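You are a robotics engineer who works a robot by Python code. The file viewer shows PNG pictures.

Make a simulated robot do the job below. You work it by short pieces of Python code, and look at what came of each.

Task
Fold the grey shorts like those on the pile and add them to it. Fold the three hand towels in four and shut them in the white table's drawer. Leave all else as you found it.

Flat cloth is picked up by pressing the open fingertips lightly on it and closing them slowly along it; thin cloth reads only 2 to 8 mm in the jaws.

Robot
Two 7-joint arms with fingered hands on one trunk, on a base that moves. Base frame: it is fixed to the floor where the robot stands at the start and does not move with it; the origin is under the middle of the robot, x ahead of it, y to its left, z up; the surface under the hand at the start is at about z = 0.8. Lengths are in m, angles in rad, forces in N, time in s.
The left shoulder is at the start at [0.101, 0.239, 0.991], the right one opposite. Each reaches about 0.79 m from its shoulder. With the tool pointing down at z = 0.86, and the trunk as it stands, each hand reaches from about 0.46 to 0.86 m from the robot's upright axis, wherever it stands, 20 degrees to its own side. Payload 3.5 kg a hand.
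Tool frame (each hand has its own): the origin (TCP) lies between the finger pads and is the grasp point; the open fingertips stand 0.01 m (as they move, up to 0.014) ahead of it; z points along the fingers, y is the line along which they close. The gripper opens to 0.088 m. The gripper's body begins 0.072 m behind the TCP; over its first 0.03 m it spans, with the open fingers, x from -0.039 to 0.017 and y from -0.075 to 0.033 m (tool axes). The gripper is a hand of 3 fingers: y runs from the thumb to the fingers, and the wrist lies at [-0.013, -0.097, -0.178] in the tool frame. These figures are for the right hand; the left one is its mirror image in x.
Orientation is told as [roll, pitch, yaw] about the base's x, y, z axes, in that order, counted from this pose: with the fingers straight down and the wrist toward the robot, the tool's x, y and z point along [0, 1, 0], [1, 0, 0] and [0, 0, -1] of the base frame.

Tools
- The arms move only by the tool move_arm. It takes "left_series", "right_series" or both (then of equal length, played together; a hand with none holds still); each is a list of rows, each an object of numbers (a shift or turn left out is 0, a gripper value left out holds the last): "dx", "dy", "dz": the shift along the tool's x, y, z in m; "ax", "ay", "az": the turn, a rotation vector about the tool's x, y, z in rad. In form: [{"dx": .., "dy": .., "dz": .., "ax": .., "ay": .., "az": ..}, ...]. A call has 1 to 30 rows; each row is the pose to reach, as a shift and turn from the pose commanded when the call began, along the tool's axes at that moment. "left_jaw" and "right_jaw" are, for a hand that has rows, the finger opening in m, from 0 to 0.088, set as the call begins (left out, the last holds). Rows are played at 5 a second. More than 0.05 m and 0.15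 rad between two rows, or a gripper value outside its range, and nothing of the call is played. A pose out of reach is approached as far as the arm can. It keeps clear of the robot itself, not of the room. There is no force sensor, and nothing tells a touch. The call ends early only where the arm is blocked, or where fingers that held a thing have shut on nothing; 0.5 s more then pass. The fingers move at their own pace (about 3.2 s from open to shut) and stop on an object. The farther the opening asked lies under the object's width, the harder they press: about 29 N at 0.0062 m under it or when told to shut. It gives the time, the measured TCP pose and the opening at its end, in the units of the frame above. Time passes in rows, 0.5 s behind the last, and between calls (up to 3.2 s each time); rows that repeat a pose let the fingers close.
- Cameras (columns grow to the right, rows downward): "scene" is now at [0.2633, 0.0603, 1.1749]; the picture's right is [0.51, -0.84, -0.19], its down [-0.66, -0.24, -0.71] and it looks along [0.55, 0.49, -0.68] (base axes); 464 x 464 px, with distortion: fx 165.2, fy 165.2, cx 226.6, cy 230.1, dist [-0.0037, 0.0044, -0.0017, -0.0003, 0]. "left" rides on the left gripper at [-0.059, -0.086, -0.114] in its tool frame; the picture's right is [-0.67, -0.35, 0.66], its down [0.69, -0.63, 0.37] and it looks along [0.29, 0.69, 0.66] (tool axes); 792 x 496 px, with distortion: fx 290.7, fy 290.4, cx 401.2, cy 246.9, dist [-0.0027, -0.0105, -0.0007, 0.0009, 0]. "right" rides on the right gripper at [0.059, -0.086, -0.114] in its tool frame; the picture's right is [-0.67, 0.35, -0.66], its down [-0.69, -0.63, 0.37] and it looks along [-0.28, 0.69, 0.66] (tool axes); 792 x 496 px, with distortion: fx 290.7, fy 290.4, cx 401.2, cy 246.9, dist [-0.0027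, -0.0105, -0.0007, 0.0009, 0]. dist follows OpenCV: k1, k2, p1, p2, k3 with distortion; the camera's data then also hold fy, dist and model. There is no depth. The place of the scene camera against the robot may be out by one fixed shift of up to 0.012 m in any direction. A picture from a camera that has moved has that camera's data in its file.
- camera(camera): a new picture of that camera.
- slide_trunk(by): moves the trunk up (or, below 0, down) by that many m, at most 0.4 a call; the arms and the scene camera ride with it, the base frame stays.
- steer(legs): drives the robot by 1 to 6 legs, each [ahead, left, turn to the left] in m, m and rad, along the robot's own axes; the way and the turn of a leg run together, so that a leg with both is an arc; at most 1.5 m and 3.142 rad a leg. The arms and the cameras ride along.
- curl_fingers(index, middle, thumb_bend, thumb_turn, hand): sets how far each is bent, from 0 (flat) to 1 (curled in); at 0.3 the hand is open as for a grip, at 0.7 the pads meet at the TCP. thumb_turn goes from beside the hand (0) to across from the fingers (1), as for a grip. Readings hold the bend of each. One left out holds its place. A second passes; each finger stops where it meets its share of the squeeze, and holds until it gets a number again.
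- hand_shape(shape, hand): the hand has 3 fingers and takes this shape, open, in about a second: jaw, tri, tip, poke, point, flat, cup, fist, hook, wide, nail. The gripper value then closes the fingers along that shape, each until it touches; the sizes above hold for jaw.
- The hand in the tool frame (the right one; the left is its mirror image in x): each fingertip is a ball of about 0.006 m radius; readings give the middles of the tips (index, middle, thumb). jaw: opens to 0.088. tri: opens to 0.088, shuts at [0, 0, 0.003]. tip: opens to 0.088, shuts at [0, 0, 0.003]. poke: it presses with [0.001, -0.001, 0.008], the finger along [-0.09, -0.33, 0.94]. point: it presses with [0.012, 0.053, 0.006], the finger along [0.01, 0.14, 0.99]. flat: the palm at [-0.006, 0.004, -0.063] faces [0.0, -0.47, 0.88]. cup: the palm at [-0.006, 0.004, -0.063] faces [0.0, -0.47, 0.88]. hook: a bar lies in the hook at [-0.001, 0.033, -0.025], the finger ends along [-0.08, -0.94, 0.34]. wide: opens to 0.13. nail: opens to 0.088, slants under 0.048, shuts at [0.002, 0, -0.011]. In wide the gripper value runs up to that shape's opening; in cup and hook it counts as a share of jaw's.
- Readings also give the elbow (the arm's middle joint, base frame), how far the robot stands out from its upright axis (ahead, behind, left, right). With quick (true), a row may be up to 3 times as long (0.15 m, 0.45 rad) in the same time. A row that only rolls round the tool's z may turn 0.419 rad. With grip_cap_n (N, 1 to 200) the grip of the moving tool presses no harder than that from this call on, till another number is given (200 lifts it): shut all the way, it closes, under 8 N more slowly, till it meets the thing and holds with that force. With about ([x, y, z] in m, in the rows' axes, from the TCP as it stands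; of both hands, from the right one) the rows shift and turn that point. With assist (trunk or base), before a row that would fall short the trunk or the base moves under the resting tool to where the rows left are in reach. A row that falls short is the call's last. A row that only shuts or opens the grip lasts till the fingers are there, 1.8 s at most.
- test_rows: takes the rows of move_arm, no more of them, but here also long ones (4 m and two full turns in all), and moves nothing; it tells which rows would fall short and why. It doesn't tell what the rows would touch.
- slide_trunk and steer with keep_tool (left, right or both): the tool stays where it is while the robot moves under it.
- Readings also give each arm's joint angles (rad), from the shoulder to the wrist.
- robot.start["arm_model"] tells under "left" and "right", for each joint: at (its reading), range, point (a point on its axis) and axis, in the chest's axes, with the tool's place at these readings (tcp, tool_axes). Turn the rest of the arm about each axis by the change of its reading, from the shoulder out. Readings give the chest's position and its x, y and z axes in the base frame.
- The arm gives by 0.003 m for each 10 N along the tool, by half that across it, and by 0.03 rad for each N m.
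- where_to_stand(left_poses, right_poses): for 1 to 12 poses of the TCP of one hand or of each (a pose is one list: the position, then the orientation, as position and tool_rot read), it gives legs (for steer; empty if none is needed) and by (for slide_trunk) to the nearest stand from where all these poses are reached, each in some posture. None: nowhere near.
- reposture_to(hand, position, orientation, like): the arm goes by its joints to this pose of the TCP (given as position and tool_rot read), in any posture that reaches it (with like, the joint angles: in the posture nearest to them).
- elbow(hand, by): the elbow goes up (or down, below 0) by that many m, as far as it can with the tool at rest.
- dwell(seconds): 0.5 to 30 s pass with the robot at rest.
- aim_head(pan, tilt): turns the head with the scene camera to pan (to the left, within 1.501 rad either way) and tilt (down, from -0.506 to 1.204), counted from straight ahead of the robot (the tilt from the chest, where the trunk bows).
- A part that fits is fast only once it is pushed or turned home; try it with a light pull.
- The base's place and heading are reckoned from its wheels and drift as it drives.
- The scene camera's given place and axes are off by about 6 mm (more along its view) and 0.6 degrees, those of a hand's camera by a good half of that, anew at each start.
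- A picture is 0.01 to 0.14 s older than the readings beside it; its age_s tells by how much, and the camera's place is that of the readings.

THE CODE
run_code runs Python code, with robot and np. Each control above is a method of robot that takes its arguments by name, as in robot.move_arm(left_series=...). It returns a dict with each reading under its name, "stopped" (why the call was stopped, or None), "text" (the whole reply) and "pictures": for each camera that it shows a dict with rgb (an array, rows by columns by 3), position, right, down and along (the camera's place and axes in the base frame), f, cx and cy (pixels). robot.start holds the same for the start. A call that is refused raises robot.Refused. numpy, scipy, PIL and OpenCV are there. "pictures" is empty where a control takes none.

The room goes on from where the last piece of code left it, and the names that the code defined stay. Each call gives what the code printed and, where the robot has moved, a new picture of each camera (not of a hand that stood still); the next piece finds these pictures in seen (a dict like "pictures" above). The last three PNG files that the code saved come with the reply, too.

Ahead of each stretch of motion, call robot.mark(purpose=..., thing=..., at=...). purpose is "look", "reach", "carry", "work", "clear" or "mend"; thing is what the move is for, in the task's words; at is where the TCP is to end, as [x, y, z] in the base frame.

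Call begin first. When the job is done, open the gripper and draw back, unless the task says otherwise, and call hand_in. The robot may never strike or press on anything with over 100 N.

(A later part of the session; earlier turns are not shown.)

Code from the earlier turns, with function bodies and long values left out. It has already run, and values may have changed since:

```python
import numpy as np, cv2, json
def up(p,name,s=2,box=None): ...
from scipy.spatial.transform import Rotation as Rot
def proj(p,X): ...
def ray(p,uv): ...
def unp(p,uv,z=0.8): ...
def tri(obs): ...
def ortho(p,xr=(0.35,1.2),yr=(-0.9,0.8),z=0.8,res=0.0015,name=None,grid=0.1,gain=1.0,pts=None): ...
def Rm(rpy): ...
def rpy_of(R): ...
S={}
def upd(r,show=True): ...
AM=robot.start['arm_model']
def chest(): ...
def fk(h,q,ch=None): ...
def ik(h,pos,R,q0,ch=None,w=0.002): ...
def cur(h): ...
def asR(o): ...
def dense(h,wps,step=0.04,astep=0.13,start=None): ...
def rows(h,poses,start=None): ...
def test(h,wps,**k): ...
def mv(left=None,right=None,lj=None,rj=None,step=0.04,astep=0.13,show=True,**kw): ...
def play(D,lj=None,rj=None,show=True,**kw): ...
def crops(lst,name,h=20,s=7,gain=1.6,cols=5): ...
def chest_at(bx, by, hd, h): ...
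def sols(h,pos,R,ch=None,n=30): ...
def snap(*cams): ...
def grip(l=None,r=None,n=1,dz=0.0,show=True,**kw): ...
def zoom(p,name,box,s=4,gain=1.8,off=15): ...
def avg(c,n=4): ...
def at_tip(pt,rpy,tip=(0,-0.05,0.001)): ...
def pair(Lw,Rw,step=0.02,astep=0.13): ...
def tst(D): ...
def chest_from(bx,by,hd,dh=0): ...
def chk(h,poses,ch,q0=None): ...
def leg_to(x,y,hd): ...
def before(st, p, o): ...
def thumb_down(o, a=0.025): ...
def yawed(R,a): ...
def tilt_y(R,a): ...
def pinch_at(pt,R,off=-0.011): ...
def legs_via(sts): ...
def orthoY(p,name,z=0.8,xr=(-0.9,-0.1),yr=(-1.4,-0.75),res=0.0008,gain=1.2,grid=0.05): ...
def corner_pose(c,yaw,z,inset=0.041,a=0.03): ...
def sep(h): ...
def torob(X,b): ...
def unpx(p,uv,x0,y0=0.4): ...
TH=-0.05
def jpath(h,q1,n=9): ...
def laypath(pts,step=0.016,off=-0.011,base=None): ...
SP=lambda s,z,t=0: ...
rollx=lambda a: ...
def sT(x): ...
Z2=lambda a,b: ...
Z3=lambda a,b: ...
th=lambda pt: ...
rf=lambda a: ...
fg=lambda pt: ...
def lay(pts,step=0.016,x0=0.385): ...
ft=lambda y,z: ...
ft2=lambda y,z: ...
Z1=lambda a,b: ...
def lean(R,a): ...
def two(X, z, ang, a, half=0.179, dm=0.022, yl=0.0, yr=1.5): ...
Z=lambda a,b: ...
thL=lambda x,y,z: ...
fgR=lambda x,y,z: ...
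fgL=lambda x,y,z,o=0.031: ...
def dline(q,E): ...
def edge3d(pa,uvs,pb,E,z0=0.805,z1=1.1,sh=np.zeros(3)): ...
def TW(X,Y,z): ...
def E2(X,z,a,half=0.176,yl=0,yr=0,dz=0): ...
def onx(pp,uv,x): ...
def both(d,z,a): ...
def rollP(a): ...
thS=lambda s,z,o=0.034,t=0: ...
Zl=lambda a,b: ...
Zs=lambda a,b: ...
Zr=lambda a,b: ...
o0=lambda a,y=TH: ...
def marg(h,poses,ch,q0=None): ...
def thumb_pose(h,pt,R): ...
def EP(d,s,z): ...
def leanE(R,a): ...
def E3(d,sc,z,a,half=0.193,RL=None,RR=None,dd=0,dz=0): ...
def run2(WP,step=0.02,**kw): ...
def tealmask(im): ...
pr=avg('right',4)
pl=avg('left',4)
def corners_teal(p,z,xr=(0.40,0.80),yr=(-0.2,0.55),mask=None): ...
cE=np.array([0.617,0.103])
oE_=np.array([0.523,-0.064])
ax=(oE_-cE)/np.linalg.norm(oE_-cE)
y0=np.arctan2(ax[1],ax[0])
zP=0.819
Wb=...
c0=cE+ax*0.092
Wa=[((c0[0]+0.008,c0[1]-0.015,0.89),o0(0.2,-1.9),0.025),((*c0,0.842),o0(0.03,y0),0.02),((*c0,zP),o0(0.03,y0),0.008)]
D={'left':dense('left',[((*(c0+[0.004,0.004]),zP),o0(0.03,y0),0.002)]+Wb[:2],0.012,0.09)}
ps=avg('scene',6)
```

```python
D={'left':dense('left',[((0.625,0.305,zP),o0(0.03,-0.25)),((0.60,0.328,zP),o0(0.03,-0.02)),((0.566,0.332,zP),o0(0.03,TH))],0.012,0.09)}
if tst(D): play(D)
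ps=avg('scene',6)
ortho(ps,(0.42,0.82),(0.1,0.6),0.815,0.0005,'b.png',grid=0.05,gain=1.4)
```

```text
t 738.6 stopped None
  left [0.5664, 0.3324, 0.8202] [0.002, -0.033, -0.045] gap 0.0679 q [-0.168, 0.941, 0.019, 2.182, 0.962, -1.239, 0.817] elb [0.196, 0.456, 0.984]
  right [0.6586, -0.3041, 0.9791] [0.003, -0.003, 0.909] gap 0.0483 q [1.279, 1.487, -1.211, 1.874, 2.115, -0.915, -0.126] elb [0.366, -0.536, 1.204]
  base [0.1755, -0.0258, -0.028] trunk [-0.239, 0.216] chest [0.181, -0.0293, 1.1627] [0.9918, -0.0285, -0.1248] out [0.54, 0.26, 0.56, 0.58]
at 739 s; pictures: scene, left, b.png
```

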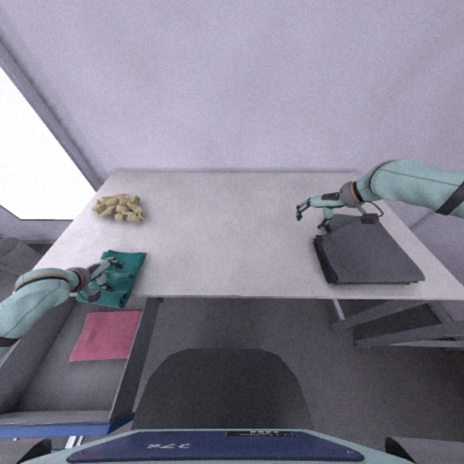

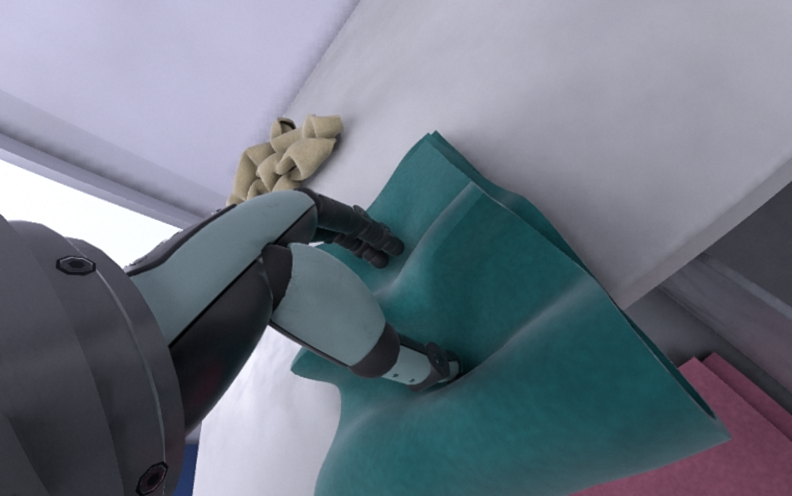

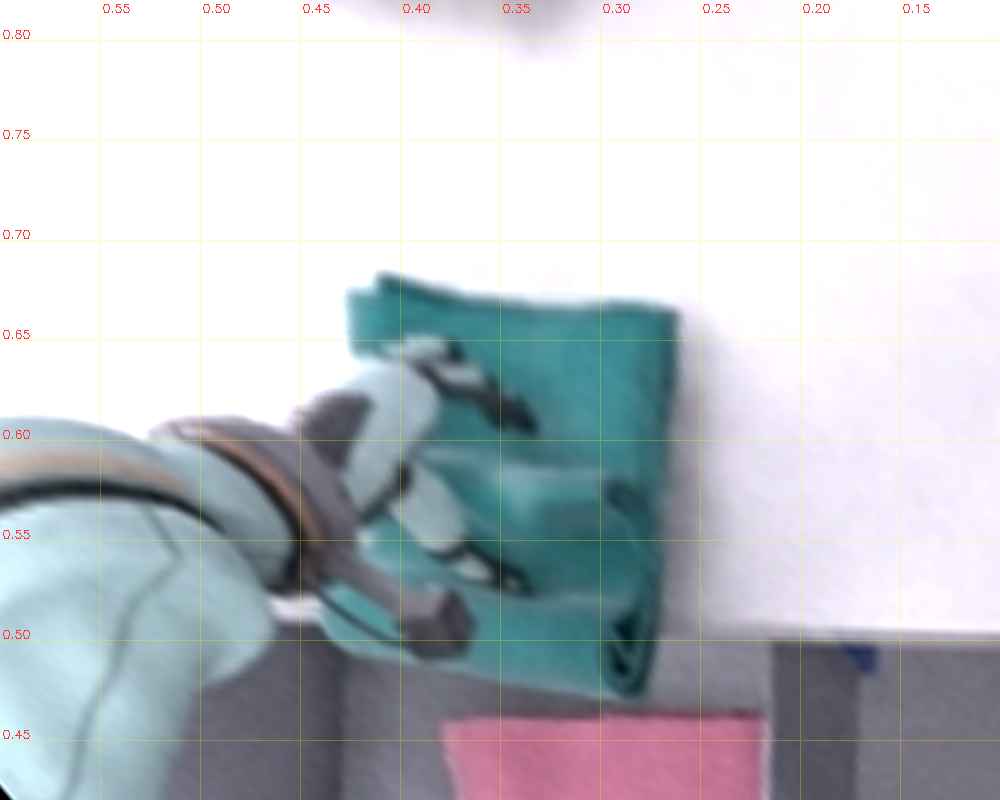

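```python
robot.mark(purpose='reach',thing='teal hand towel',at=[0.503,0.338,0.815])
W=[((0.563,0.332,0.865),o0(0.1),0.018),((0.51,0.335,0.895),o0(0.55),0.025),((0.455,0.338,0.865),o0(0.95),0.025),((0.45,0.338,0.83),o0(1.03),0.02)]
D={'left':dense('left',W)}
print(marg('left',[w[:2] for w in W],chest()))
if tst(D): play(D,lj=0.072)
ps=avg('scene',6);pl=avg('left',3)
ortho(ps,(0.42,0.82),(0.1,0.6),0.815,0.0005,'b.png',grid=0.05,gain=1.4)
zoom(pl,'a.png',(330,170,700,470),2.6,1.6,0)
```

```text
(0.07, 0.0, array([-0.78,  0.46,  0.07,  2.01,  0.1 ,  0.65,  0.04]), array([0.  , 0.33, 0.98]))
t 741.7 stopped None
  left [0.4495, 0.3386, 0.8242] [-0.002, -1.028, -0.049] gap 0.0738 q [-0.78, 0.466, 0.051, 1.998, 0.119, 0.67, 0.012] elb [0.004, 0.333, 0.985]
  right [0.6591, -0.3032, 0.9791] [0.002, -0.002, 0.909] gap 0.0483 q [1.281, 1.484, -1.211, 1.871, 2.115, -0.916, -0.126] elb [0.366, -0.535, 1.204]
  base [0.1755, -0.0258, -0.028] trunk [-0.239, 0.216] chest [0.1808, -0.0282, 1.1626] [0.9918, -0.0286, -0.1246] out [0.54, 0.26, 0.44, 0.57]
  OFF left [-0.0005  0.0006 -0.0058] 0.002
at 742 s; pictures: scene, left, b.png, a.png
```

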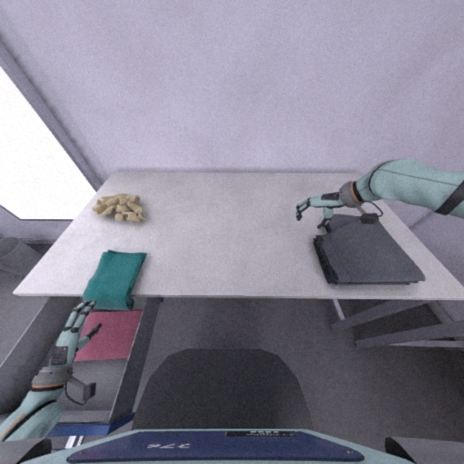

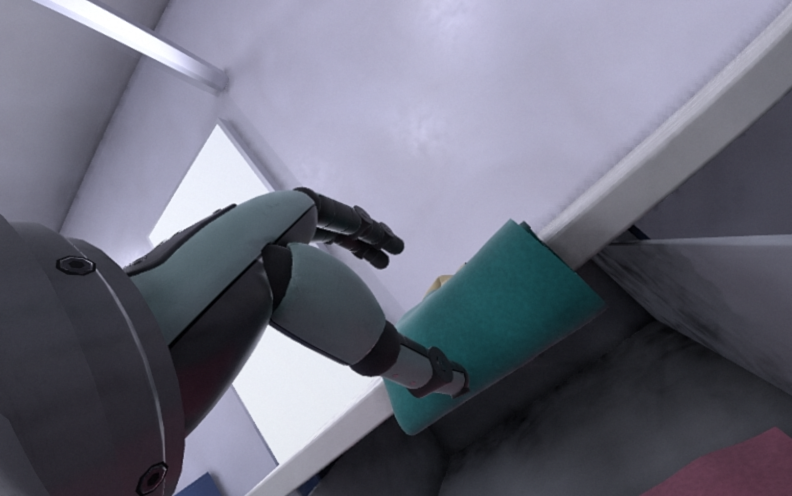

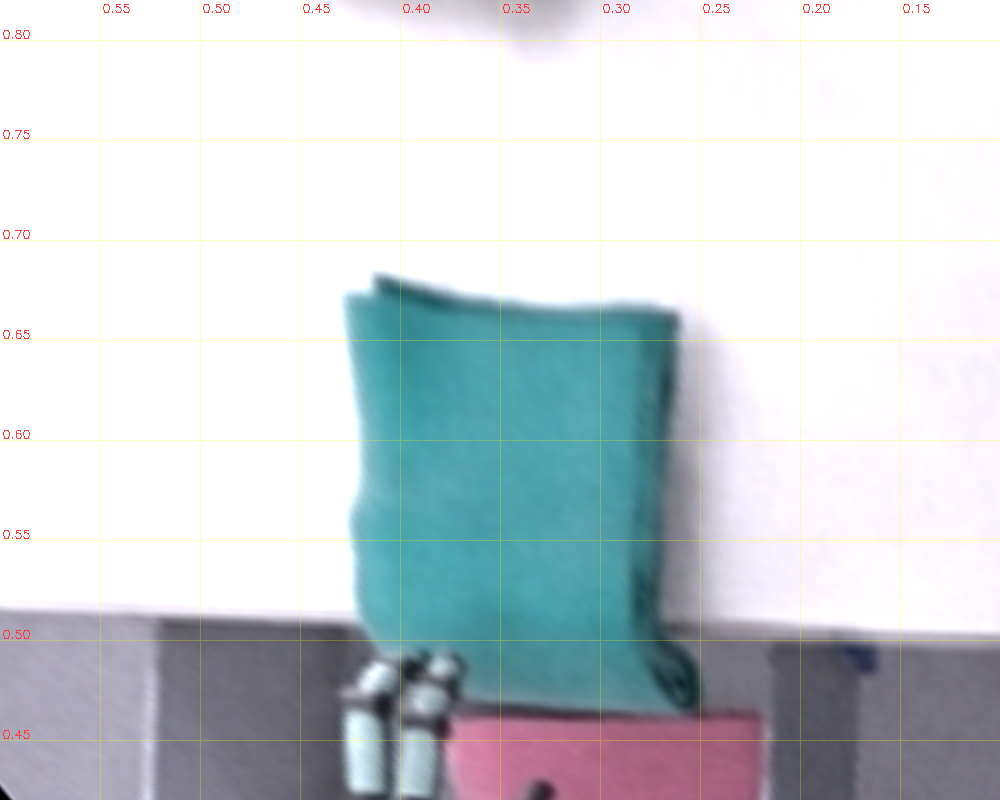

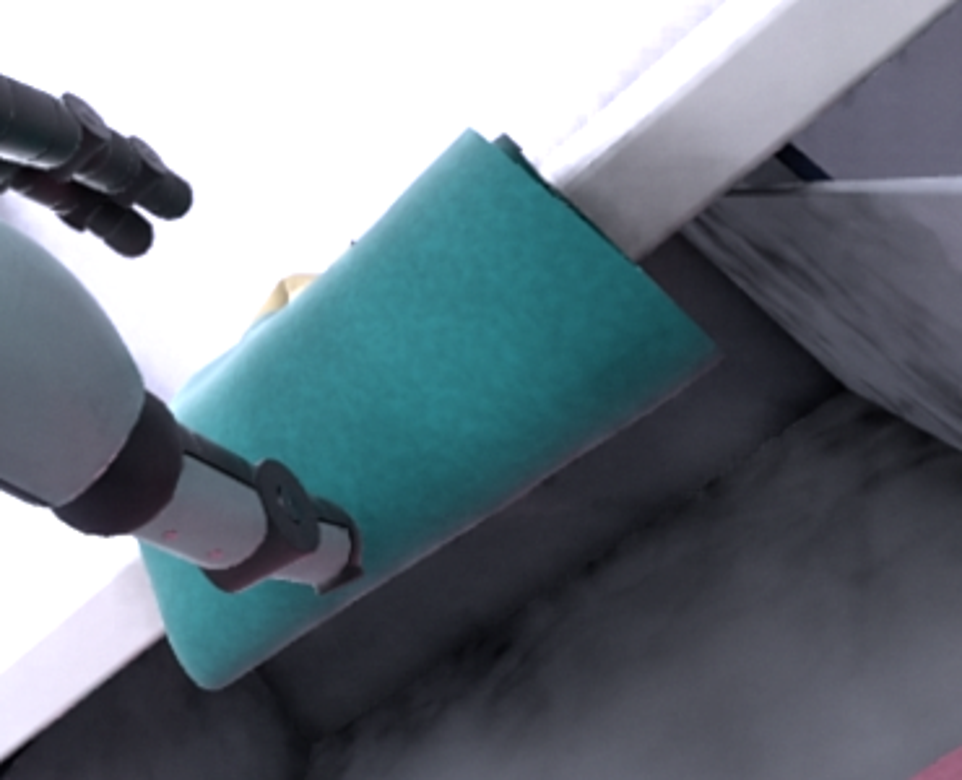

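```python
uv=proj(ps,np.array([[0.468,0.254,0.815]]))[0]
print(tri([(pl,(607.7,305.8)),(ps,uv)]))
for uvl in [(607.7,305.8),(540,355),(480,393),(410.8,435.4)]:
    d=ray(pl,uvl)[0];o=np.array(pl['position'])
    print(uvl,[(o+d*(x-o[0])/d[0]).round(3) for x in (0.48,0.495)])
print(S['left_fingertips'])
```

```text
(array([0.4806, 0.2765, 0.762 ]), [0.0052, 0.0052])
(607.7, 305.8) [array([0.48 , 0.272, 0.759]), array([0.495, 0.271, 0.755])]
(540, 355) [array([0.48 , 0.315, 0.76 ]), array([0.495, 0.317, 0.755])]
(480, 393) [array([0.48 , 0.355, 0.762]), array([0.495, 0.361, 0.758])]
(410.8, 435.4) [array([0.48 , 0.409, 0.766]), array([0.495, 0.419, 0.762])]
[[-0.0046, 0.0421, 0.0034], [0.0091, 0.0424, 0.0027], [-0.0002, -0.0427, 0.0031]]
at 742 s; pictures: none, as the robot has not moved
```

```python
oE=o0(1.0)
W=[((0.468,0.339,0.794),oE,0.012),((0.515,0.339,0.792),oE,0.012),((0.513,0.339,0.812),oE,0.007)]
D={'left':dense('left',W)}
if tst(D): play(D,lj=0.086)
pl=avg('left',3)
zoom(pl,'a.png',(330,170,700,470),2.6,1.6,0)
```

```text
t 743.9 stopped None
  left [0.5132, 0.3393, 0.8121] [-0.002, -0.998, -0.049] gap 0.0821 q [-0.59, 0.469, 0.049, 1.937, 0.178, 0.487, 0.052] elb [0.05, 0.343, 0.947]
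  right [0.6591, -0.3033, 0.9792] [0.002, -0.002, 0.909] gap 0.0483 q [1.281, 1.485, -1.211, 1.873, 2.115, -0.916, -0.126] elb [0.366, -0.535, 1.204]
  base [0.1755, -0.0258, -0.028] trunk [-0.239, 0.216] chest [0.1811, -0.0283, 1.1626] [0.9918, -0.0286, -0.1249] out [0.54, 0.26, 0.44, 0.57]
at 744 s; pictures: scene, left, a.png
```

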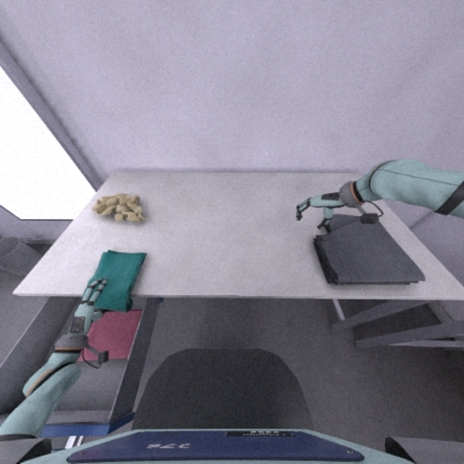

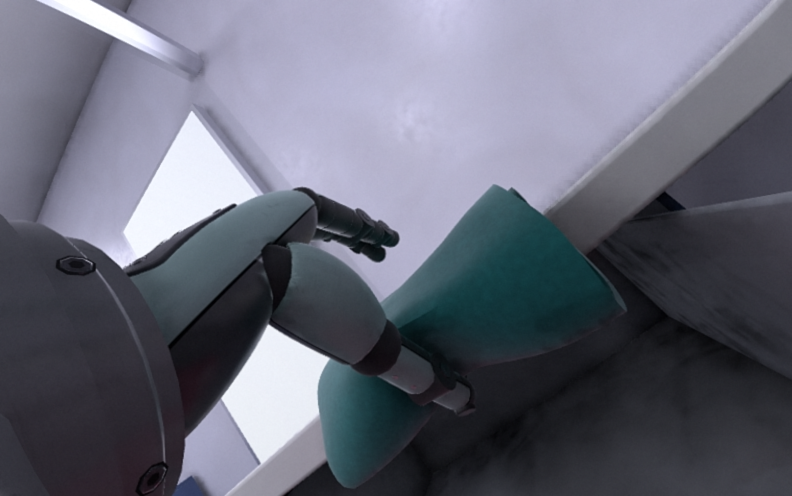

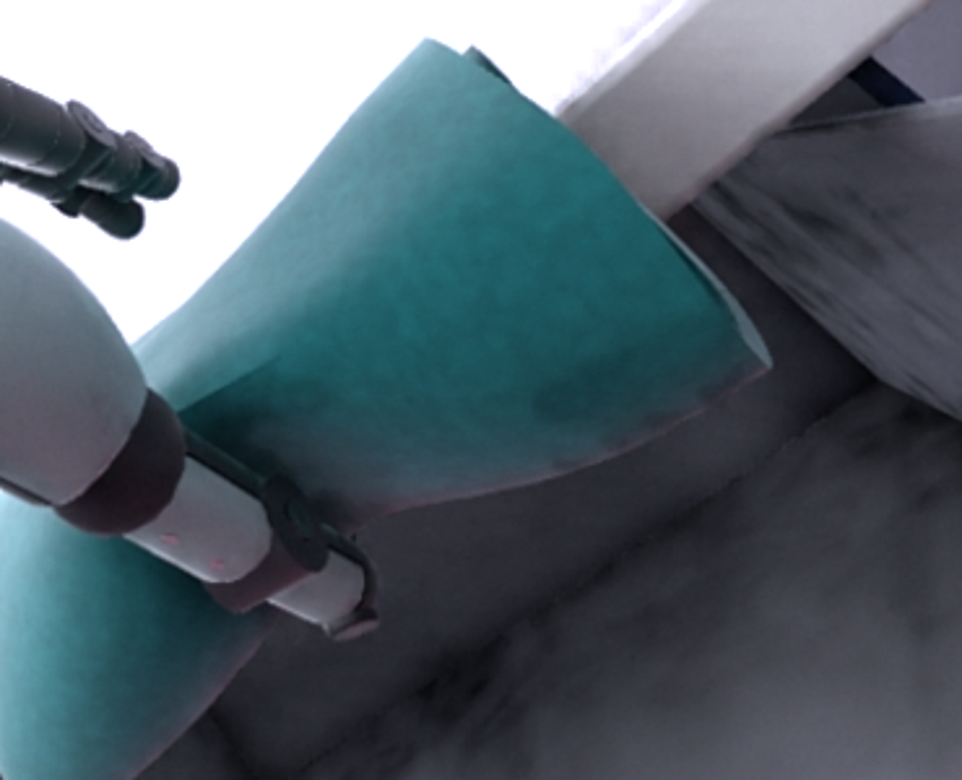

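```python
D={'left':dense('left',[((0.498,0.339,0.815),o0(1.05))],0.001)}
print(len(D['left']))
play(D,lj=0.0)
print(sep('left'))
pl=avg('left',3);ps=avg('scene',6)
zoom(pl,'a.png',(300,150,700,470),2.4,1.6,0)
ortho(ps,(0.42,0.82),(0.1,0.6),0.815,0.0005,'b.png',grid=0.05,gain=1.4)
```

```text
16
t 747.6 stopped None
  left [0.4977, 0.339, 0.8147] [0.004, -1.047, -0.054] gap 0.0138 q [-0.625, 0.457, 0.044, 1.923, 0.136, 0.597, 0.023] elb [0.041, 0.338, 0.952]
  right [0.6589, -0.3033, 0.9792] [0.002, -0.002, 0.909] gap 0.0483 q [1.281, 1.485, -1.211, 1.873, 2.115, -0.916, -0.126] elb [0.366, -0.535, 1.204]
  base [0.1755, -0.0258, -0.028] trunk [-0.239, 0.216] chest [0.1808, -0.0283, 1.1626] [0.9918, -0.0286, -0.1247] out [0.54, 0.26, 0.44, 0.57]
(0.0246, -0.0049)
at 748 s; pictures: scene, left, a.png, b.png
```

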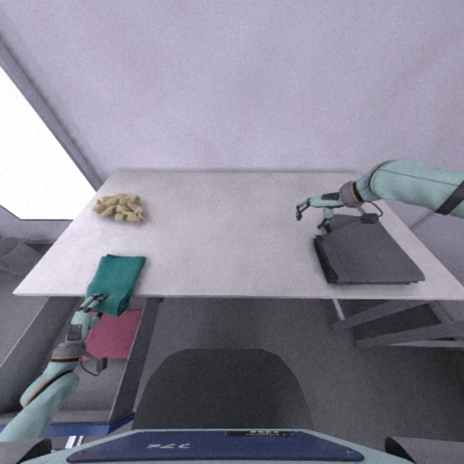

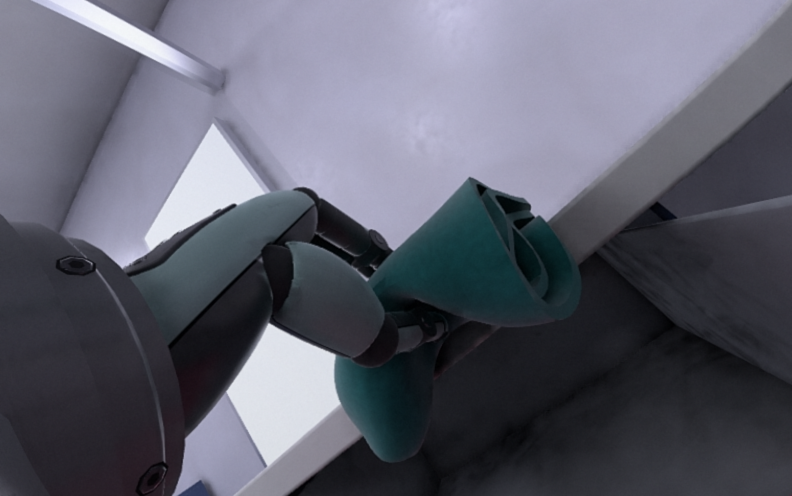

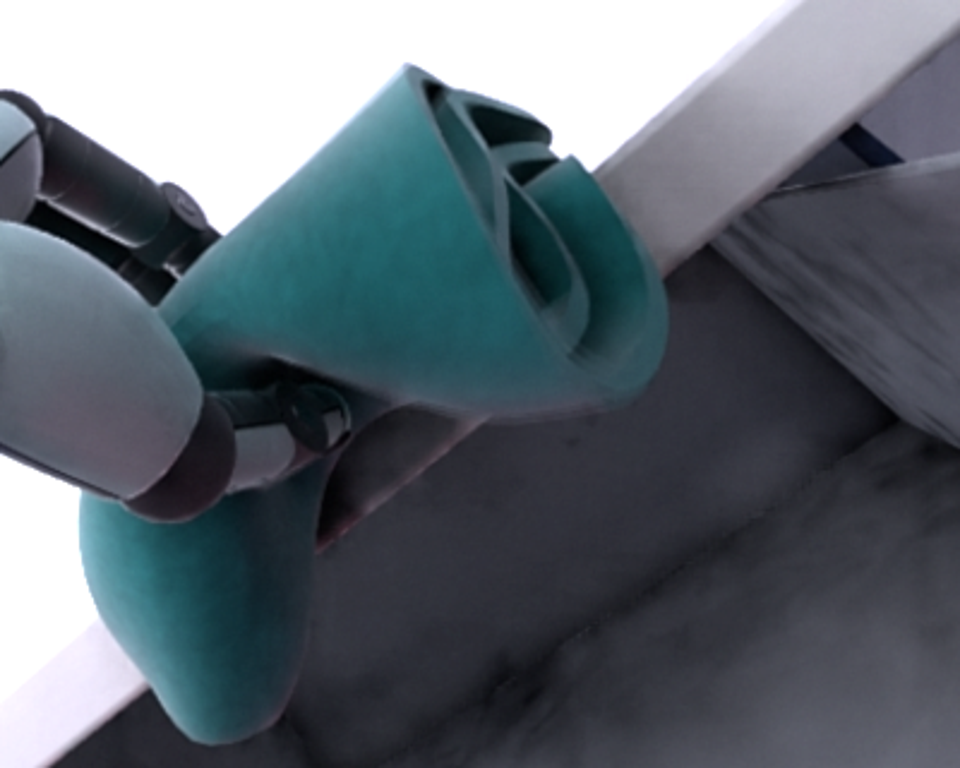

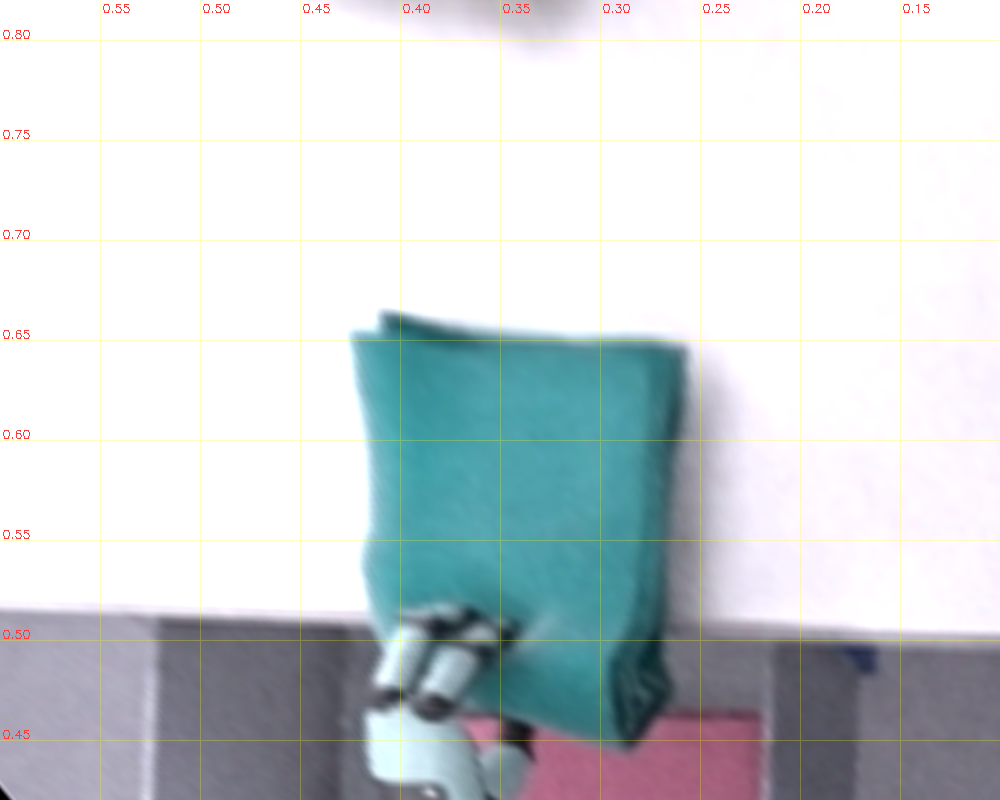

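```python
robot.mark(purpose='carry',thing='teal hand towel',at=[0.425,0.415,0.712])
YD=-np.pi/2+TH
W=[((0.497,0.337,0.87),o0(0.9,-0.1)),((0.48,0.31,0.945),o0(0.6,-0.45)),((0.445,0.24,0.97),o0(0.35,-1.15)),((0.425,0.18,0.955),o0(0.2,YD)),((0.425,0.175,0.90),o0(0.2,YD))]
W2=[((0.427,0.25,0.865),o0(0.3,YD)),((0.428,0.31,0.82),o0(0.4,YD)),((0.429,0.35,0.775),o0(0.45,YD)),((0.43,0.385,0.735),o0(0.42,YD)),((0.43,0.412,0.714),o0(0.35,YD))]
chk('left',W+W2,chest())
D={'left':dense('left',W,0.016,0.1)}
print(len(D['left']),tst({'left':dense('left',W+W2,0.03)}))
```

```text
left [0.497 0.337 0.87 ] err 0.000 0.00 marg 0.32 [-0.72  0.58  0.15  2.2   0.31  0.22  0.18] elb [0.02 0.37 0.99]
  left [0.48  0.31  0.945] err 0.000 0.00 marg 0.09 [-1.06  1.22  0.49  2.42  0.55  0.09  0.49] elb [0.08 0.48 1.16]
  left [0.445 0.24  0.97 ] err 0.000 0.00 marg 0.05 [-1.1   1.53  0.78  2.4  -0.82  0.64  1.63] elb [0.16 0.5  1.21]
  left [0.425 0.18  0.955] err 0.000 0.00 marg 0.06 [-1.09  1.95  0.81  2.41 -0.8   0.68  1.51] elb [0.27 0.49 1.26]
  left [0.425 0.175 0.9  ] err 0.000 0.00 marg 0.05 [-1.1   2.18  0.57  2.34 -0.33  0.43  1.06] elb [0.33 0.46 1.27]
  left [0.427 0.25  0.865] err 0.000 0.00 marg 0.05 [-1.1   2.23  0.28  2.08  0.03  0.81  0.31] elb [0.34 0.46 1.27]
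  left [0.428 0.31  0.82 ] err 0.036 0.07 marg 0.05 [-1.1   2.4   0.    1.92  0.22  1.15 -0.15] elb [0.37 0.44 1.27]
  left [0.429 0.35  0.775] err 0.078 0.14 marg 0.05 [-1.1   2.26 -0.    1.86  0.07  1.16 -0.09] elb [0.34 0.46 1.26]
  left [0.43  0.385 0.735] err 0.107 0.19 marg 0.05 [-1.1   2.17 -0.    1.82 -0.01  1.1  -0.04] elb [0.32 0.47 1.26]
  left [0.43  0.412 0.714] err 0.119 0.20 marg 0.05 [-1.1   2.13 -0.    1.8  -0.07  1.03  0.  ] elb [0.31 0.48 1.26]
27 True
at 748 s; pictures: scene
```

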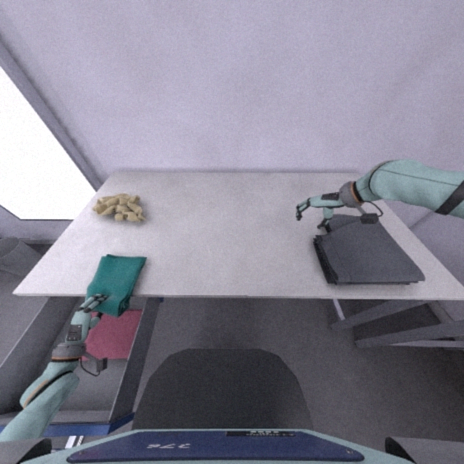

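```python
W=[((0.515,0.337,0.87),o0(0.8,-0.1)),((0.56,0.32,0.945),o0(0.4,-0.35)),((0.55,0.26,0.985),o0(0.15,-0.95)),((0.49,0.20,0.985),o0(0.05,-1.4)),((0.43,0.175,0.955),o0(0.05,YD)),((0.427,0.175,0.90),o0(0.1,YD))]
W2=[((0.427,0.25,0.865),o0(0.2,YD)),((0.428,0.31,0.82),o0(0.3,YD)),((0.429,0.35,0.775),o0(0.35,YD)),((0.43,0.385,0.735),o0(0.33,YD)),((0.43,0.412,0.714),o0(0.3,YD)),((0.432,0.445,0.732),o0(0.27,YD)),((0.433,0.475,0.77),o0(0.2,YD)),((0.435,0.48,0.86),o0(0.1,YD))]
Dd=dense('left',W+W2,0.03)
q=np.array(S['left_joint angles']);lo,hi=np.array(AM['left']['range']).T
for i,(p,R) in enumerate(Dd):
    q,e,a=ik('left',p,R,q,chest())
    if i%3==0 or e>0.002: print(p.round(3),round(e,3),q.round(2))
print(tst({'left':Dd}))
```

```text
[0.506 0.338 0.842] 0.0 [-0.65  0.53  0.1   2.09  0.26  0.29  0.13]
[0.538 0.328 0.908] 0.0 [-0.62  0.94  0.26  2.34  0.63 -0.34  0.47]
[0.558 0.308 0.953] 0.0 [-0.74  1.55  0.46  2.31  1.12 -0.32  0.47]
[0.552 0.272 0.977] 0.0 [-0.56  1.7   0.46  2.24  2.07 -0.58 -0.32]
[0.52  0.23  0.985] 0.0 [-0.41  1.88  0.34  2.27  2.42 -0.7  -0.64]
[0.47  0.192 0.975] 0.0 [-0.51  2.05  0.4   2.37  2.58 -0.67 -0.92]
[0.428 0.175 0.928] 0.0 [-0.9   2.13  0.56  2.43  2.54 -0.49 -1.22]
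[0.427 0.225 0.877] 0.01 [-1.1   2.04  0.53  2.29  2.81 -0.56 -1.71]
[0.427 0.25  0.865] 0.018 [-1.1   1.96  0.49  2.24  2.81 -0.65 -1.74]
[0.428 0.29  0.835] 0.0 [-0.29  1.51 -0.22  2.    2.66 -1.12 -1.51]
[0.429 0.337 0.79 ] 0.0 [-0.22  1.37 -0.3   1.71  2.76 -1.36 -1.62]
[0.43  0.385 0.735] 0.0 [-0.09  1.23 -0.39  1.38  2.78 -1.57 -1.7 ]
[0.431 0.428 0.723] 0.0 [-0.03  1.21 -0.41  1.2   2.8  -1.68 -1.74]
[0.433 0.475 0.77 ] 0.0 [-0.1   1.31 -0.26  1.22  2.81 -1.77 -1.66]
[0.434 0.479 0.838] 0.0 [-0.33  1.44  0.01  1.44  2.81 -1.74 -1.53]
left hand would fall short: row 19, 20, 21, 22, 23, 24, 25, 26, 27, 28, 29 (row 19: joint 1, 2 at its end (1 is at the shoulder); short by 0.021 m and 0.035 rad; another posture of the arm reaches the last pose; with assist the robot looks for a place from which the rows are in reach)
left fingertips at the last pose, as now bent (base frame): [[0.429, 0.475, 0.856], [0.439, 0.474, 0.857], [0.432, 0.498, 0.855]]
False
at 748 s; pictures: scene
```

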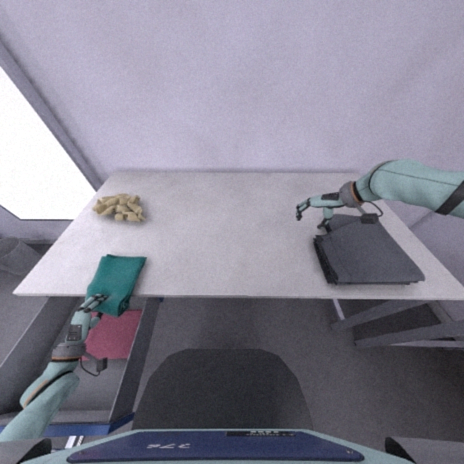

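```python
def trace(h,Dd,ch,q0,every=3):
    q=np.array(q0);lo,hi=np.array(AM[h]['range']).T;m=9;E=0
    for i,(p,R) in enumerate(Dd):
        q,e,a=ik(h,p,R,q,ch);mm=np.min(np.minimum(q-lo,hi-q));m=min(m,mm);E=max(E,e)
        if every and (i%every==0 or i==len(Dd)-1): print('  ',p.round(3),round(e,3),'m%.2f'%mm,q.round(2),fk(h,q,ch)[2][3].round(2))
    print('min marg %.2f maxerr %.3f'%(m,E));return q
W=[((0.52,0.337,0.87),o0(0.8,-0.1)),((0.575,0.32,0.945),o0(0.4,-0.35)),((0.58,0.25,0.985),o0(0.1,-1.0)),((0.545,0.175,0.98),o0(0.0,YD))]
q=trace('left',dense('left',W,0.03),chest(),S['left_joint angles'])
ch=chest_from(0.06,-0.022,-0.028,0)
W1=[((0.427,0.175,0.90),o0(0.1,YD))]
q=trace('left',dense('left',W1+W2,0.03,start=(np.array([0.43,0.178,0.98]),o0(0,YD))),ch,q)
```

```text
[0.509 0.338 0.842] 0.0 m0.43 [-0.64  0.53  0.1   2.09  0.26  0.29  0.13] [0.04 0.36 0.97]
   [0.548 0.328 0.908] 0.0 m0.19 [-0.57  0.94  0.24  2.33  0.64 -0.36  0.48] [0.1  0.45 1.03]
   [0.576 0.308 0.952] 0.0 m0.25 [-0.58  1.57  0.34  2.27  1.11 -0.35  0.51] [0.2  0.51 1.17]
   [0.578 0.273 0.972] 0.0 m0.32 [-0.28  1.77  0.16  2.19  2.01 -0.49 -0.26] [0.25 0.5  1.22]
   [0.573 0.235 0.984] 0.0 m0.37 [ 0.36  1.58 -0.25  2.14  2.2  -1.04 -0.27] [0.3  0.5  1.16]
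   [0.552 0.19  0.981] 0.0 m0.37 [ 0.63  1.41 -0.43  2.15  2.3  -1.35 -0.33] [0.35 0.49 1.13]
   [0.545 0.175 0.98 ] 0.0 m0.37 [ 0.72  1.35 -0.5   2.14  2.33 -1.44 -0.34] [0.37 0.48 1.12]
min marg 0.19 maxerr 0.000
   [0.429 0.177 0.953] 0.0 m0.38 [ 0.64  1.31 -0.49  2.13  2.28 -1.4  -0.41] [0.24 0.48 1.1 ]
   [0.427 0.2   0.888] 0.0 m0.50 [ 0.4   1.24 -0.43  2.01  2.26 -1.33 -0.7 ] [0.21 0.48 1.06]
   [0.427 0.27  0.85 ] 0.0 m0.38 [ 0.22  1.22 -0.31  1.77  2.48 -1.45 -1.03] [0.18 0.49 1.05]
   [0.428 0.323 0.805] 0.0 m0.24 [ 0.2   1.13 -0.31  1.47  2.63 -1.64 -1.25] [0.17 0.48 1.03]
   [0.43  0.368 0.755] 0.0 m0.18 [ 0.28  1.04 -0.35  1.13  2.68 -1.82 -1.39] [0.19 0.46 1.  ]
   [0.43  0.412 0.714] 0.0 m0.20 [ 0.41  0.95 -0.39  0.75  2.67 -1.97 -1.54] [0.23 0.44 0.99]
   [0.432 0.46  0.751] 0.0 m0.15 [ 0.45  1.04 -0.39  0.71  2.71 -2.07 -1.5 ] [0.23 0.45 1.02]
   [0.434 0.478 0.815] 0.0 m0.12 [ 0.36  1.23 -0.35  0.98  2.75 -2.   -1.36] [0.2  0.48 1.06]
   [0.435 0.48  0.86 ] 0.0 m0.08 [ 0.32  1.35 -0.32  1.13  2.78 -1.97 -1.28] [0.19 0.5  1.09]
min marg 0.08 maxerr 0.000
at 748 s; pictures: none, as the robot has not moved
```

```python
W=[((0.52,0.337,0.87),o0(0.8,-0.1)),((0.575,0.32,0.945),o0(0.4,-0.35)),((0.575,0.25,0.985),o0(0.1,-1.0)),((0.532,0.172,0.985),o0(0.03,YD))]
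D={'left':dense('left',W,0.016,0.1)}
if tst(D):
    play(D,show=False)
    upd(robot.steer(legs=[[-0.10,0.0,0.0]]))
print(sep('left'))
pl=avg('left',3);ps=avg('scene',6)
zoom(ps,'a.png',(60,210,240,370),5,1.5,0)
```

```text
t 755.6 stopped None
  left [0.4344, 0.1767, 0.9855] [0.002, -0.031, -1.615] gap 0.0 q [-0.86, 2.292, 0.777, 2.103, 2.873, -0.789, -1.143] elb [0.259, 0.441, 1.303]
  right [0.5632, -0.2986, 0.9792] [0.002, -0.002, 0.915] gap 0.0483 q [1.278, 1.487, -1.208, 1.876, 2.115, -0.918, -0.124] elb [0.271, -0.532, 1.203]
  base [0.0746, -0.0251, -0.028] trunk [-0.239, 0.216] chest [0.0848, -0.0256, 1.1621] [0.9918, -0.0244, -0.1255] out [0.54, 0.26, 0.55, 0.57]
(0.0172, -0.01)
at 756 s; pictures: scene, right, left, a.png
```

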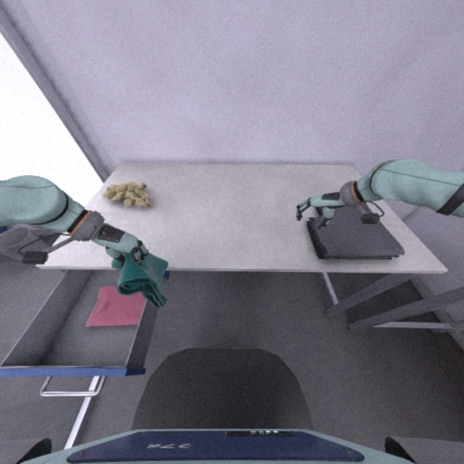

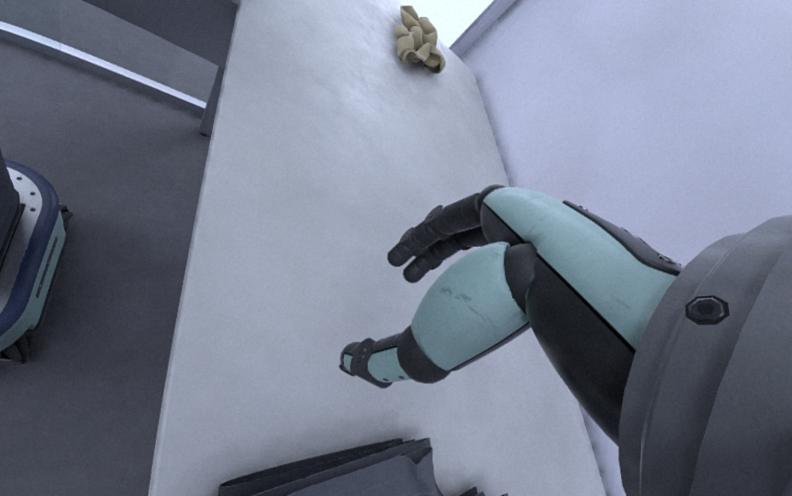

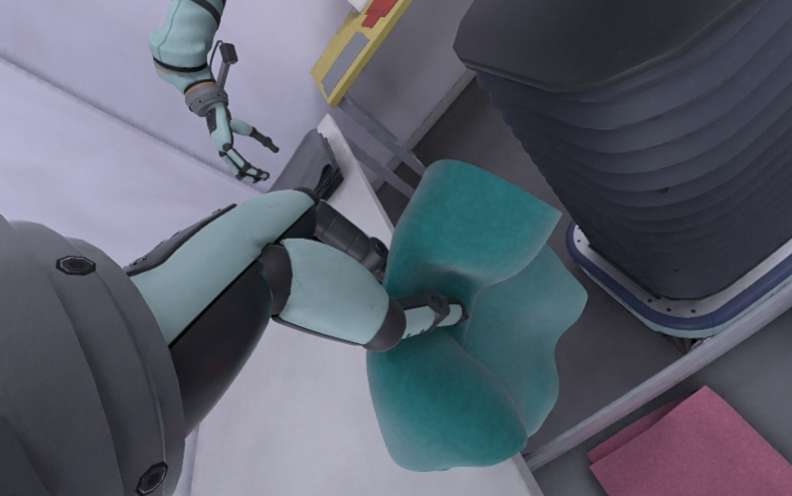

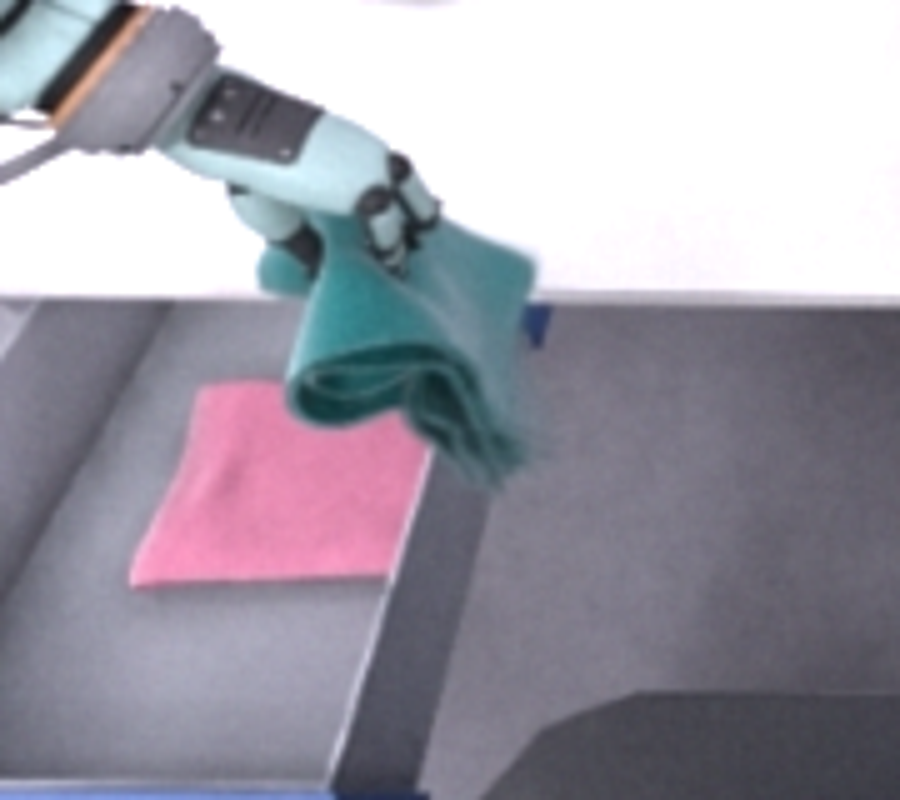

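```python
print(S['left_fingertips'])
W1=[((0.428,0.177,0.905),o0(0.1,YD))]
W2=[((0.427,0.25,0.865),o0(0.2,YD)),((0.428,0.31,0.82),o0(0.3,YD)),((0.429,0.35,0.775),o0(0.35,YD)),((0.43,0.385,0.738),o0(0.33,YD)),((0.43,0.408,0.718),o0(0.3,YD))]
W3=[((0.432,0.44,0.735),o0(0.27,YD)),((0.433,0.47,0.775),o0(0.2,YD)),((0.435,0.47,0.86),o0(0.1,YD))]
print(tst({'left':dense('left',W1+W2+W3,0.025)}))
q=trace('left',dense('left',W1+W2+W3,0.03),chest(),S['left_joint angles'])
```

```text
[[-0.0056, 0.0015, 0.0032], [0.0091, -0.0042, 0.0016], [-0.0154, -0.0186, 0.0028]]
left hand would fall short: row 4, 5, 6, 7, 8, 9, 10, 11, 12, 13, 14, 15, 16, 17, 18, 19, 20, 21, 22, 23, 24, 25, 26, 27, 28, 29 (row 4: joint 1, 5 at its end (1 is at the shoulder); short by 0.021 m and 0.017 rad; another posture of the arm reaches the last pose; with assist the robot looks for a place from which the rows are in reach)
left fingertips at the last pose, as now bent (base frame): [[0.43, 0.468, 0.857], [0.444, 0.474, 0.858], [0.421, 0.488, 0.855]]
False
   [0.432 0.177 0.959] 0.0 m0.05 [-1.09  2.29  0.92  2.07  2.81 -0.75 -1.19] [0.27 0.44 1.28]
   [0.428 0.201 0.892] 0.024 m0.05 [-1.1   2.29  0.74  2.13  2.81 -0.55 -1.45] [0.26 0.45 1.27]
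   [0.427 0.27  0.85 ] 0.055 m0.05 [-1.1   2.1   0.62  2.11  2.81 -0.64 -1.61] [0.21 0.48 1.26]
   [0.428 0.323 0.805] 0.091 m0.05 [-1.1   1.98  0.53  2.06  2.81 -0.71 -1.73] [0.18 0.49 1.25]
   [0.43  0.368 0.756] 0.0 m0.13 [ 0.23  1.11 -0.41  1.21  2.73 -1.73 -1.46] [0.2  0.47 1.02]
   [0.43  0.408 0.718] 0.0 m0.14 [ 0.33  1.03 -0.45  0.91  2.72 -1.86 -1.56] [0.22 0.46 1.  ]
   [0.432 0.455 0.755] 0.0 m0.09 [ 0.35  1.13 -0.44  0.88  2.77 -1.95 -1.52] [0.22 0.47 1.03]
   [0.434 0.47  0.832] 0.0 m0.06 [ 0.25  1.35 -0.38  1.17  2.8  -1.86 -1.4 ] [0.2  0.5  1.09]
   [0.435 0.47  0.86 ] 0.0 m0.05 [ 0.22  1.43 -0.34  1.26  2.81 -1.84 -1.35] [0.19 0.5  1.11]
min marg 0.05 maxerr 0.113
at 759 s; pictures: scene
```

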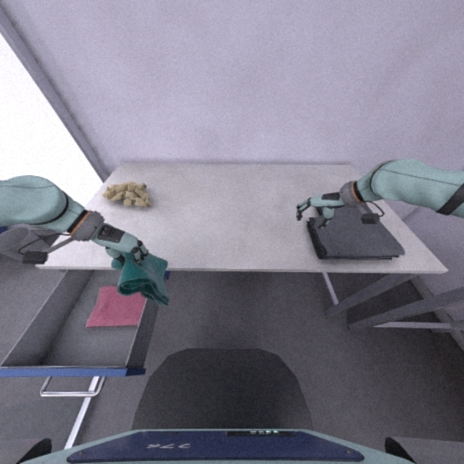

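```python
upd(robot.elbow(hand='left',by=-0.2))
print(S['left_fingertips'])
ok=tst({'left':dense('left',W1+W2+W3,0.025)});print(ok)
if ok:
    play({'left':dense('left',W1+W2[:2],0.014)})
    ps=avg('scene',6)
    zoom(ps,'a.png',(60,230,220,370),6,1.5,0)
print(S['left_fingertips'])
```

```text
t 759.9 stopped None
  left [0.4347, 0.177, 0.9854] [0.002, -0.031, -1.615] gap 0.0 q [-1.141, 2.225, 1.098, 2.094, 2.702, -0.86, -0.974] elb [0.255, 0.456, 1.277]
  right [0.5638, -0.2983, 0.9793] [0.002, -0.002, 0.915] gap 0.0483 q [1.276, 1.487, -1.208, 1.878, 2.112, -0.915, -0.124] elb [0.271, -0.533, 1.204]
  base [0.075, -0.0251, -0.028] trunk [-0.239, 0.216] chest [0.0859, -0.0252, 1.1632] [0.9918, -0.0245, -0.1253] out [0.54, 0.26, 0.56, 0.57]
[[-0.0056, 0.0015, 0.0032], [0.0091, -0.0042, 0.0016], [-0.0154, -0.0186, 0.0028]]
left hand would fall short: row 4, 5, 6, 7, 8, 9, 10, 11, 12, 13, 14, 15, 16, 17, 18, 19, 20, 21, 22, 23, 24, 25, 26, 27, 28, 29 (row 4: joint 1, 5 at its end (1 is at the shoulder); short by 0.021 m and 0.017 rad; another posture of the arm reaches the last pose; with assist the robot looks for a place from which the rows are in reach)
left fingertips at the last pose, as now bent (base frame): [[0.429, 0.468, 0.857], [0.444, 0.473, 0.858], [0.42, 0.487, 0.855]]
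False
[[-0.0056, 0.0015, 0.0032], [0.0091, -0.0042, 0.0016], [-0.0154, -0.0186, 0.0028]]
at 760 s; pictures: scene
```

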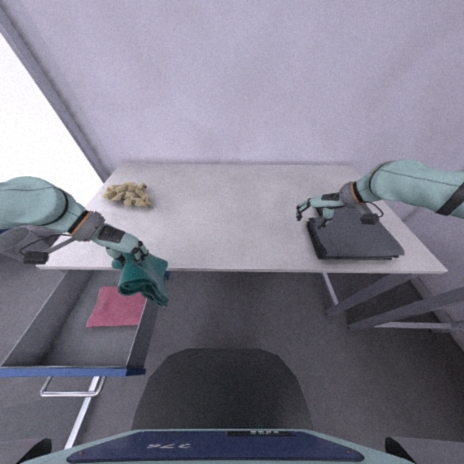

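```python
qt,e,a=ik('left',np.array([0.43,0.172,0.975]),o0(0.05,YD),np.array([0.64,1.31,-0.49,2.13,2.28,-1.4,-0.41]),chest());print(qt.round(2),e)
jpath('left',qt)
for q0 in ([0.2,1.7,-0.3,2.15,2.4,-1.0,-0.6],[-0.2,1.9,0.1,2.15,2.6,-0.9,-0.8]):
    q2,e,a=ik('left',np.array([0.43,0.172,0.975]),o0(0.05,YD),np.array(q0),chest());print(q2.round(2),e)
    jpath('left',q2,5)
```

```text
[ 0.63  1.36 -0.45  2.21  2.32 -1.37 -0.38] 2.6927153665151825e-06
   [0.43 0.18 0.99] z [ 0. -0. -1.] elb [0.25 0.46 1.28] wr [0.45 0.28 1.16]
   [0.44 0.22 1.  ] z [ 0.  0. -1.] elb [0.22 0.47 1.28] wr [0.44 0.31 1.18]
   [0.43 0.25 1.01] z [ 0.1  0.1 -1. ] elb [0.19 0.48 1.28] wr [0.43 0.34 1.19]
   [0.43 0.27 1.01] z [ 0.1  0.1 -1. ] elb [0.17 0.5  1.26] wr [0.42 0.36 1.19]
   [0.43 0.28 1.  ] z [ 0.1  0.  -1. ] elb [0.16 0.51 1.23] wr [0.41 0.37 1.18]
   [0.43 0.27 0.99] z [ 0. -0. -1.] elb [0.17 0.51 1.19] wr [0.41 0.37 1.17]
   [0.43 0.25 0.99] z [ 0. -0. -1.] elb [0.18 0.51 1.16] wr [0.42 0.35 1.16]
   [0.43 0.21 0.98] z [ 0.  -0.1 -1. ] elb [0.21 0.5  1.13] wr [0.44 0.32 1.15]
   [0.43 0.17 0.97] z [-0. -0. -1.] elb [0.25 0.49 1.12] wr [0.45 0.28 1.15]
[ 0.67  1.41 -0.52  2.21  2.33 -1.3  -0.42] 1.9229328175805438e-05
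   [0.43 0.18 0.99] z [ 0. -0. -1.] elb [0.25 0.46 1.28] wr [0.45 0.28 1.16]
   [0.44 0.25 1.01] z [ 0.1  0.1 -1. ] elb [0.19 0.48 1.28] wr [0.43 0.34 1.19]
   [0.43 0.28 1.  ] z [ 0.1  0.  -1. ] elb [0.16 0.5  1.23] wr [0.41 0.37 1.18]
   [0.43 0.24 0.99] z [ 0. -0. -1.] elb [0.19 0.51 1.17] wr [0.42 0.35 1.16]
   [0.43 0.17 0.97] z [-0. -0. -1.] elb [0.26 0.49 1.13] wr [0.45 0.28 1.15]
[-1.02  2.28  0.91  2.1   2.81 -0.77 -1.14] 4.266868756814964e-05
   [0.43 0.18 0.99] z [ 0. -0. -1.] elb [0.25 0.46 1.28] wr [0.45 0.28 1.16]
   [0.43 0.17 0.98] z [ 0. -0. -1.] elb [0.26 0.45 1.28] wr [0.45 0.28 1.16]
   [0.43 0.17 0.98] z [-0. -0. -1.] elb [0.26 0.45 1.28] wr [0.45 0.28 1.15]
   [0.43 0.17 0.98] z [-0. -0. -1.] elb [0.26 0.45 1.29] wr [0.45 0.28 1.15]
   [0.43 0.17 0.98] z [-0. -0. -1.] elb [0.26 0.44 1.29] wr [0.45 0.28 1.15]
at 760 s; pictures: none, as the robot has not moved
```

```python
def rpy(R):
    return Rot.from_matrix(R@Rm([0,0,0]).T).as_euler('xyz').tolist()
Rt=o0(0.05,YD);assert np.abs(Rm(rpy(Rt))-Rt).max()<1e-6
upd(robot.reposture_to(hand='left',position=[0.43,0.172,0.975],orientation=rpy(Rt),like=qt.tolist()))
print(S['left_fingertips'])
ok=tst({'left':dense('left',W1+W2+W3,0.025)});print(ok)
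ps=avg('scene',4)
zoom(ps,'a.png',(60,230,220,370),6,1.5,0)
```

```text
t 763.5 stopped None
  left [0.4306, 0.1724, 0.9747] [-0.005, -0.052, -1.621] gap 0.0 q [0.627, 1.375, -0.438, 2.222, 2.328, -1.365, -0.37] elb [0.255, 0.49, 1.119]
  right [0.5639, -0.2984, 0.9794] [0.002, -0.002, 0.915] gap 0.0483 q [1.276, 1.491, -1.203, 1.88, 2.114, -0.918, -0.12] elb [0.27, -0.533, 1.203]
  base [0.075, -0.0251, -0.028] trunk [-0.239, 0.216] chest [0.0865, -0.0254, 1.1619] [0.9916, -0.0245, -0.1269] out [0.54, 0.26, 0.59, 0.57]
[[-0.0056, 0.0015, 0.0032], [0.0092, -0.0039, 0.001], [-0.0147, -0.017, 0.0034]]
True
at 764 s; pictures: scene, left, a.png
```

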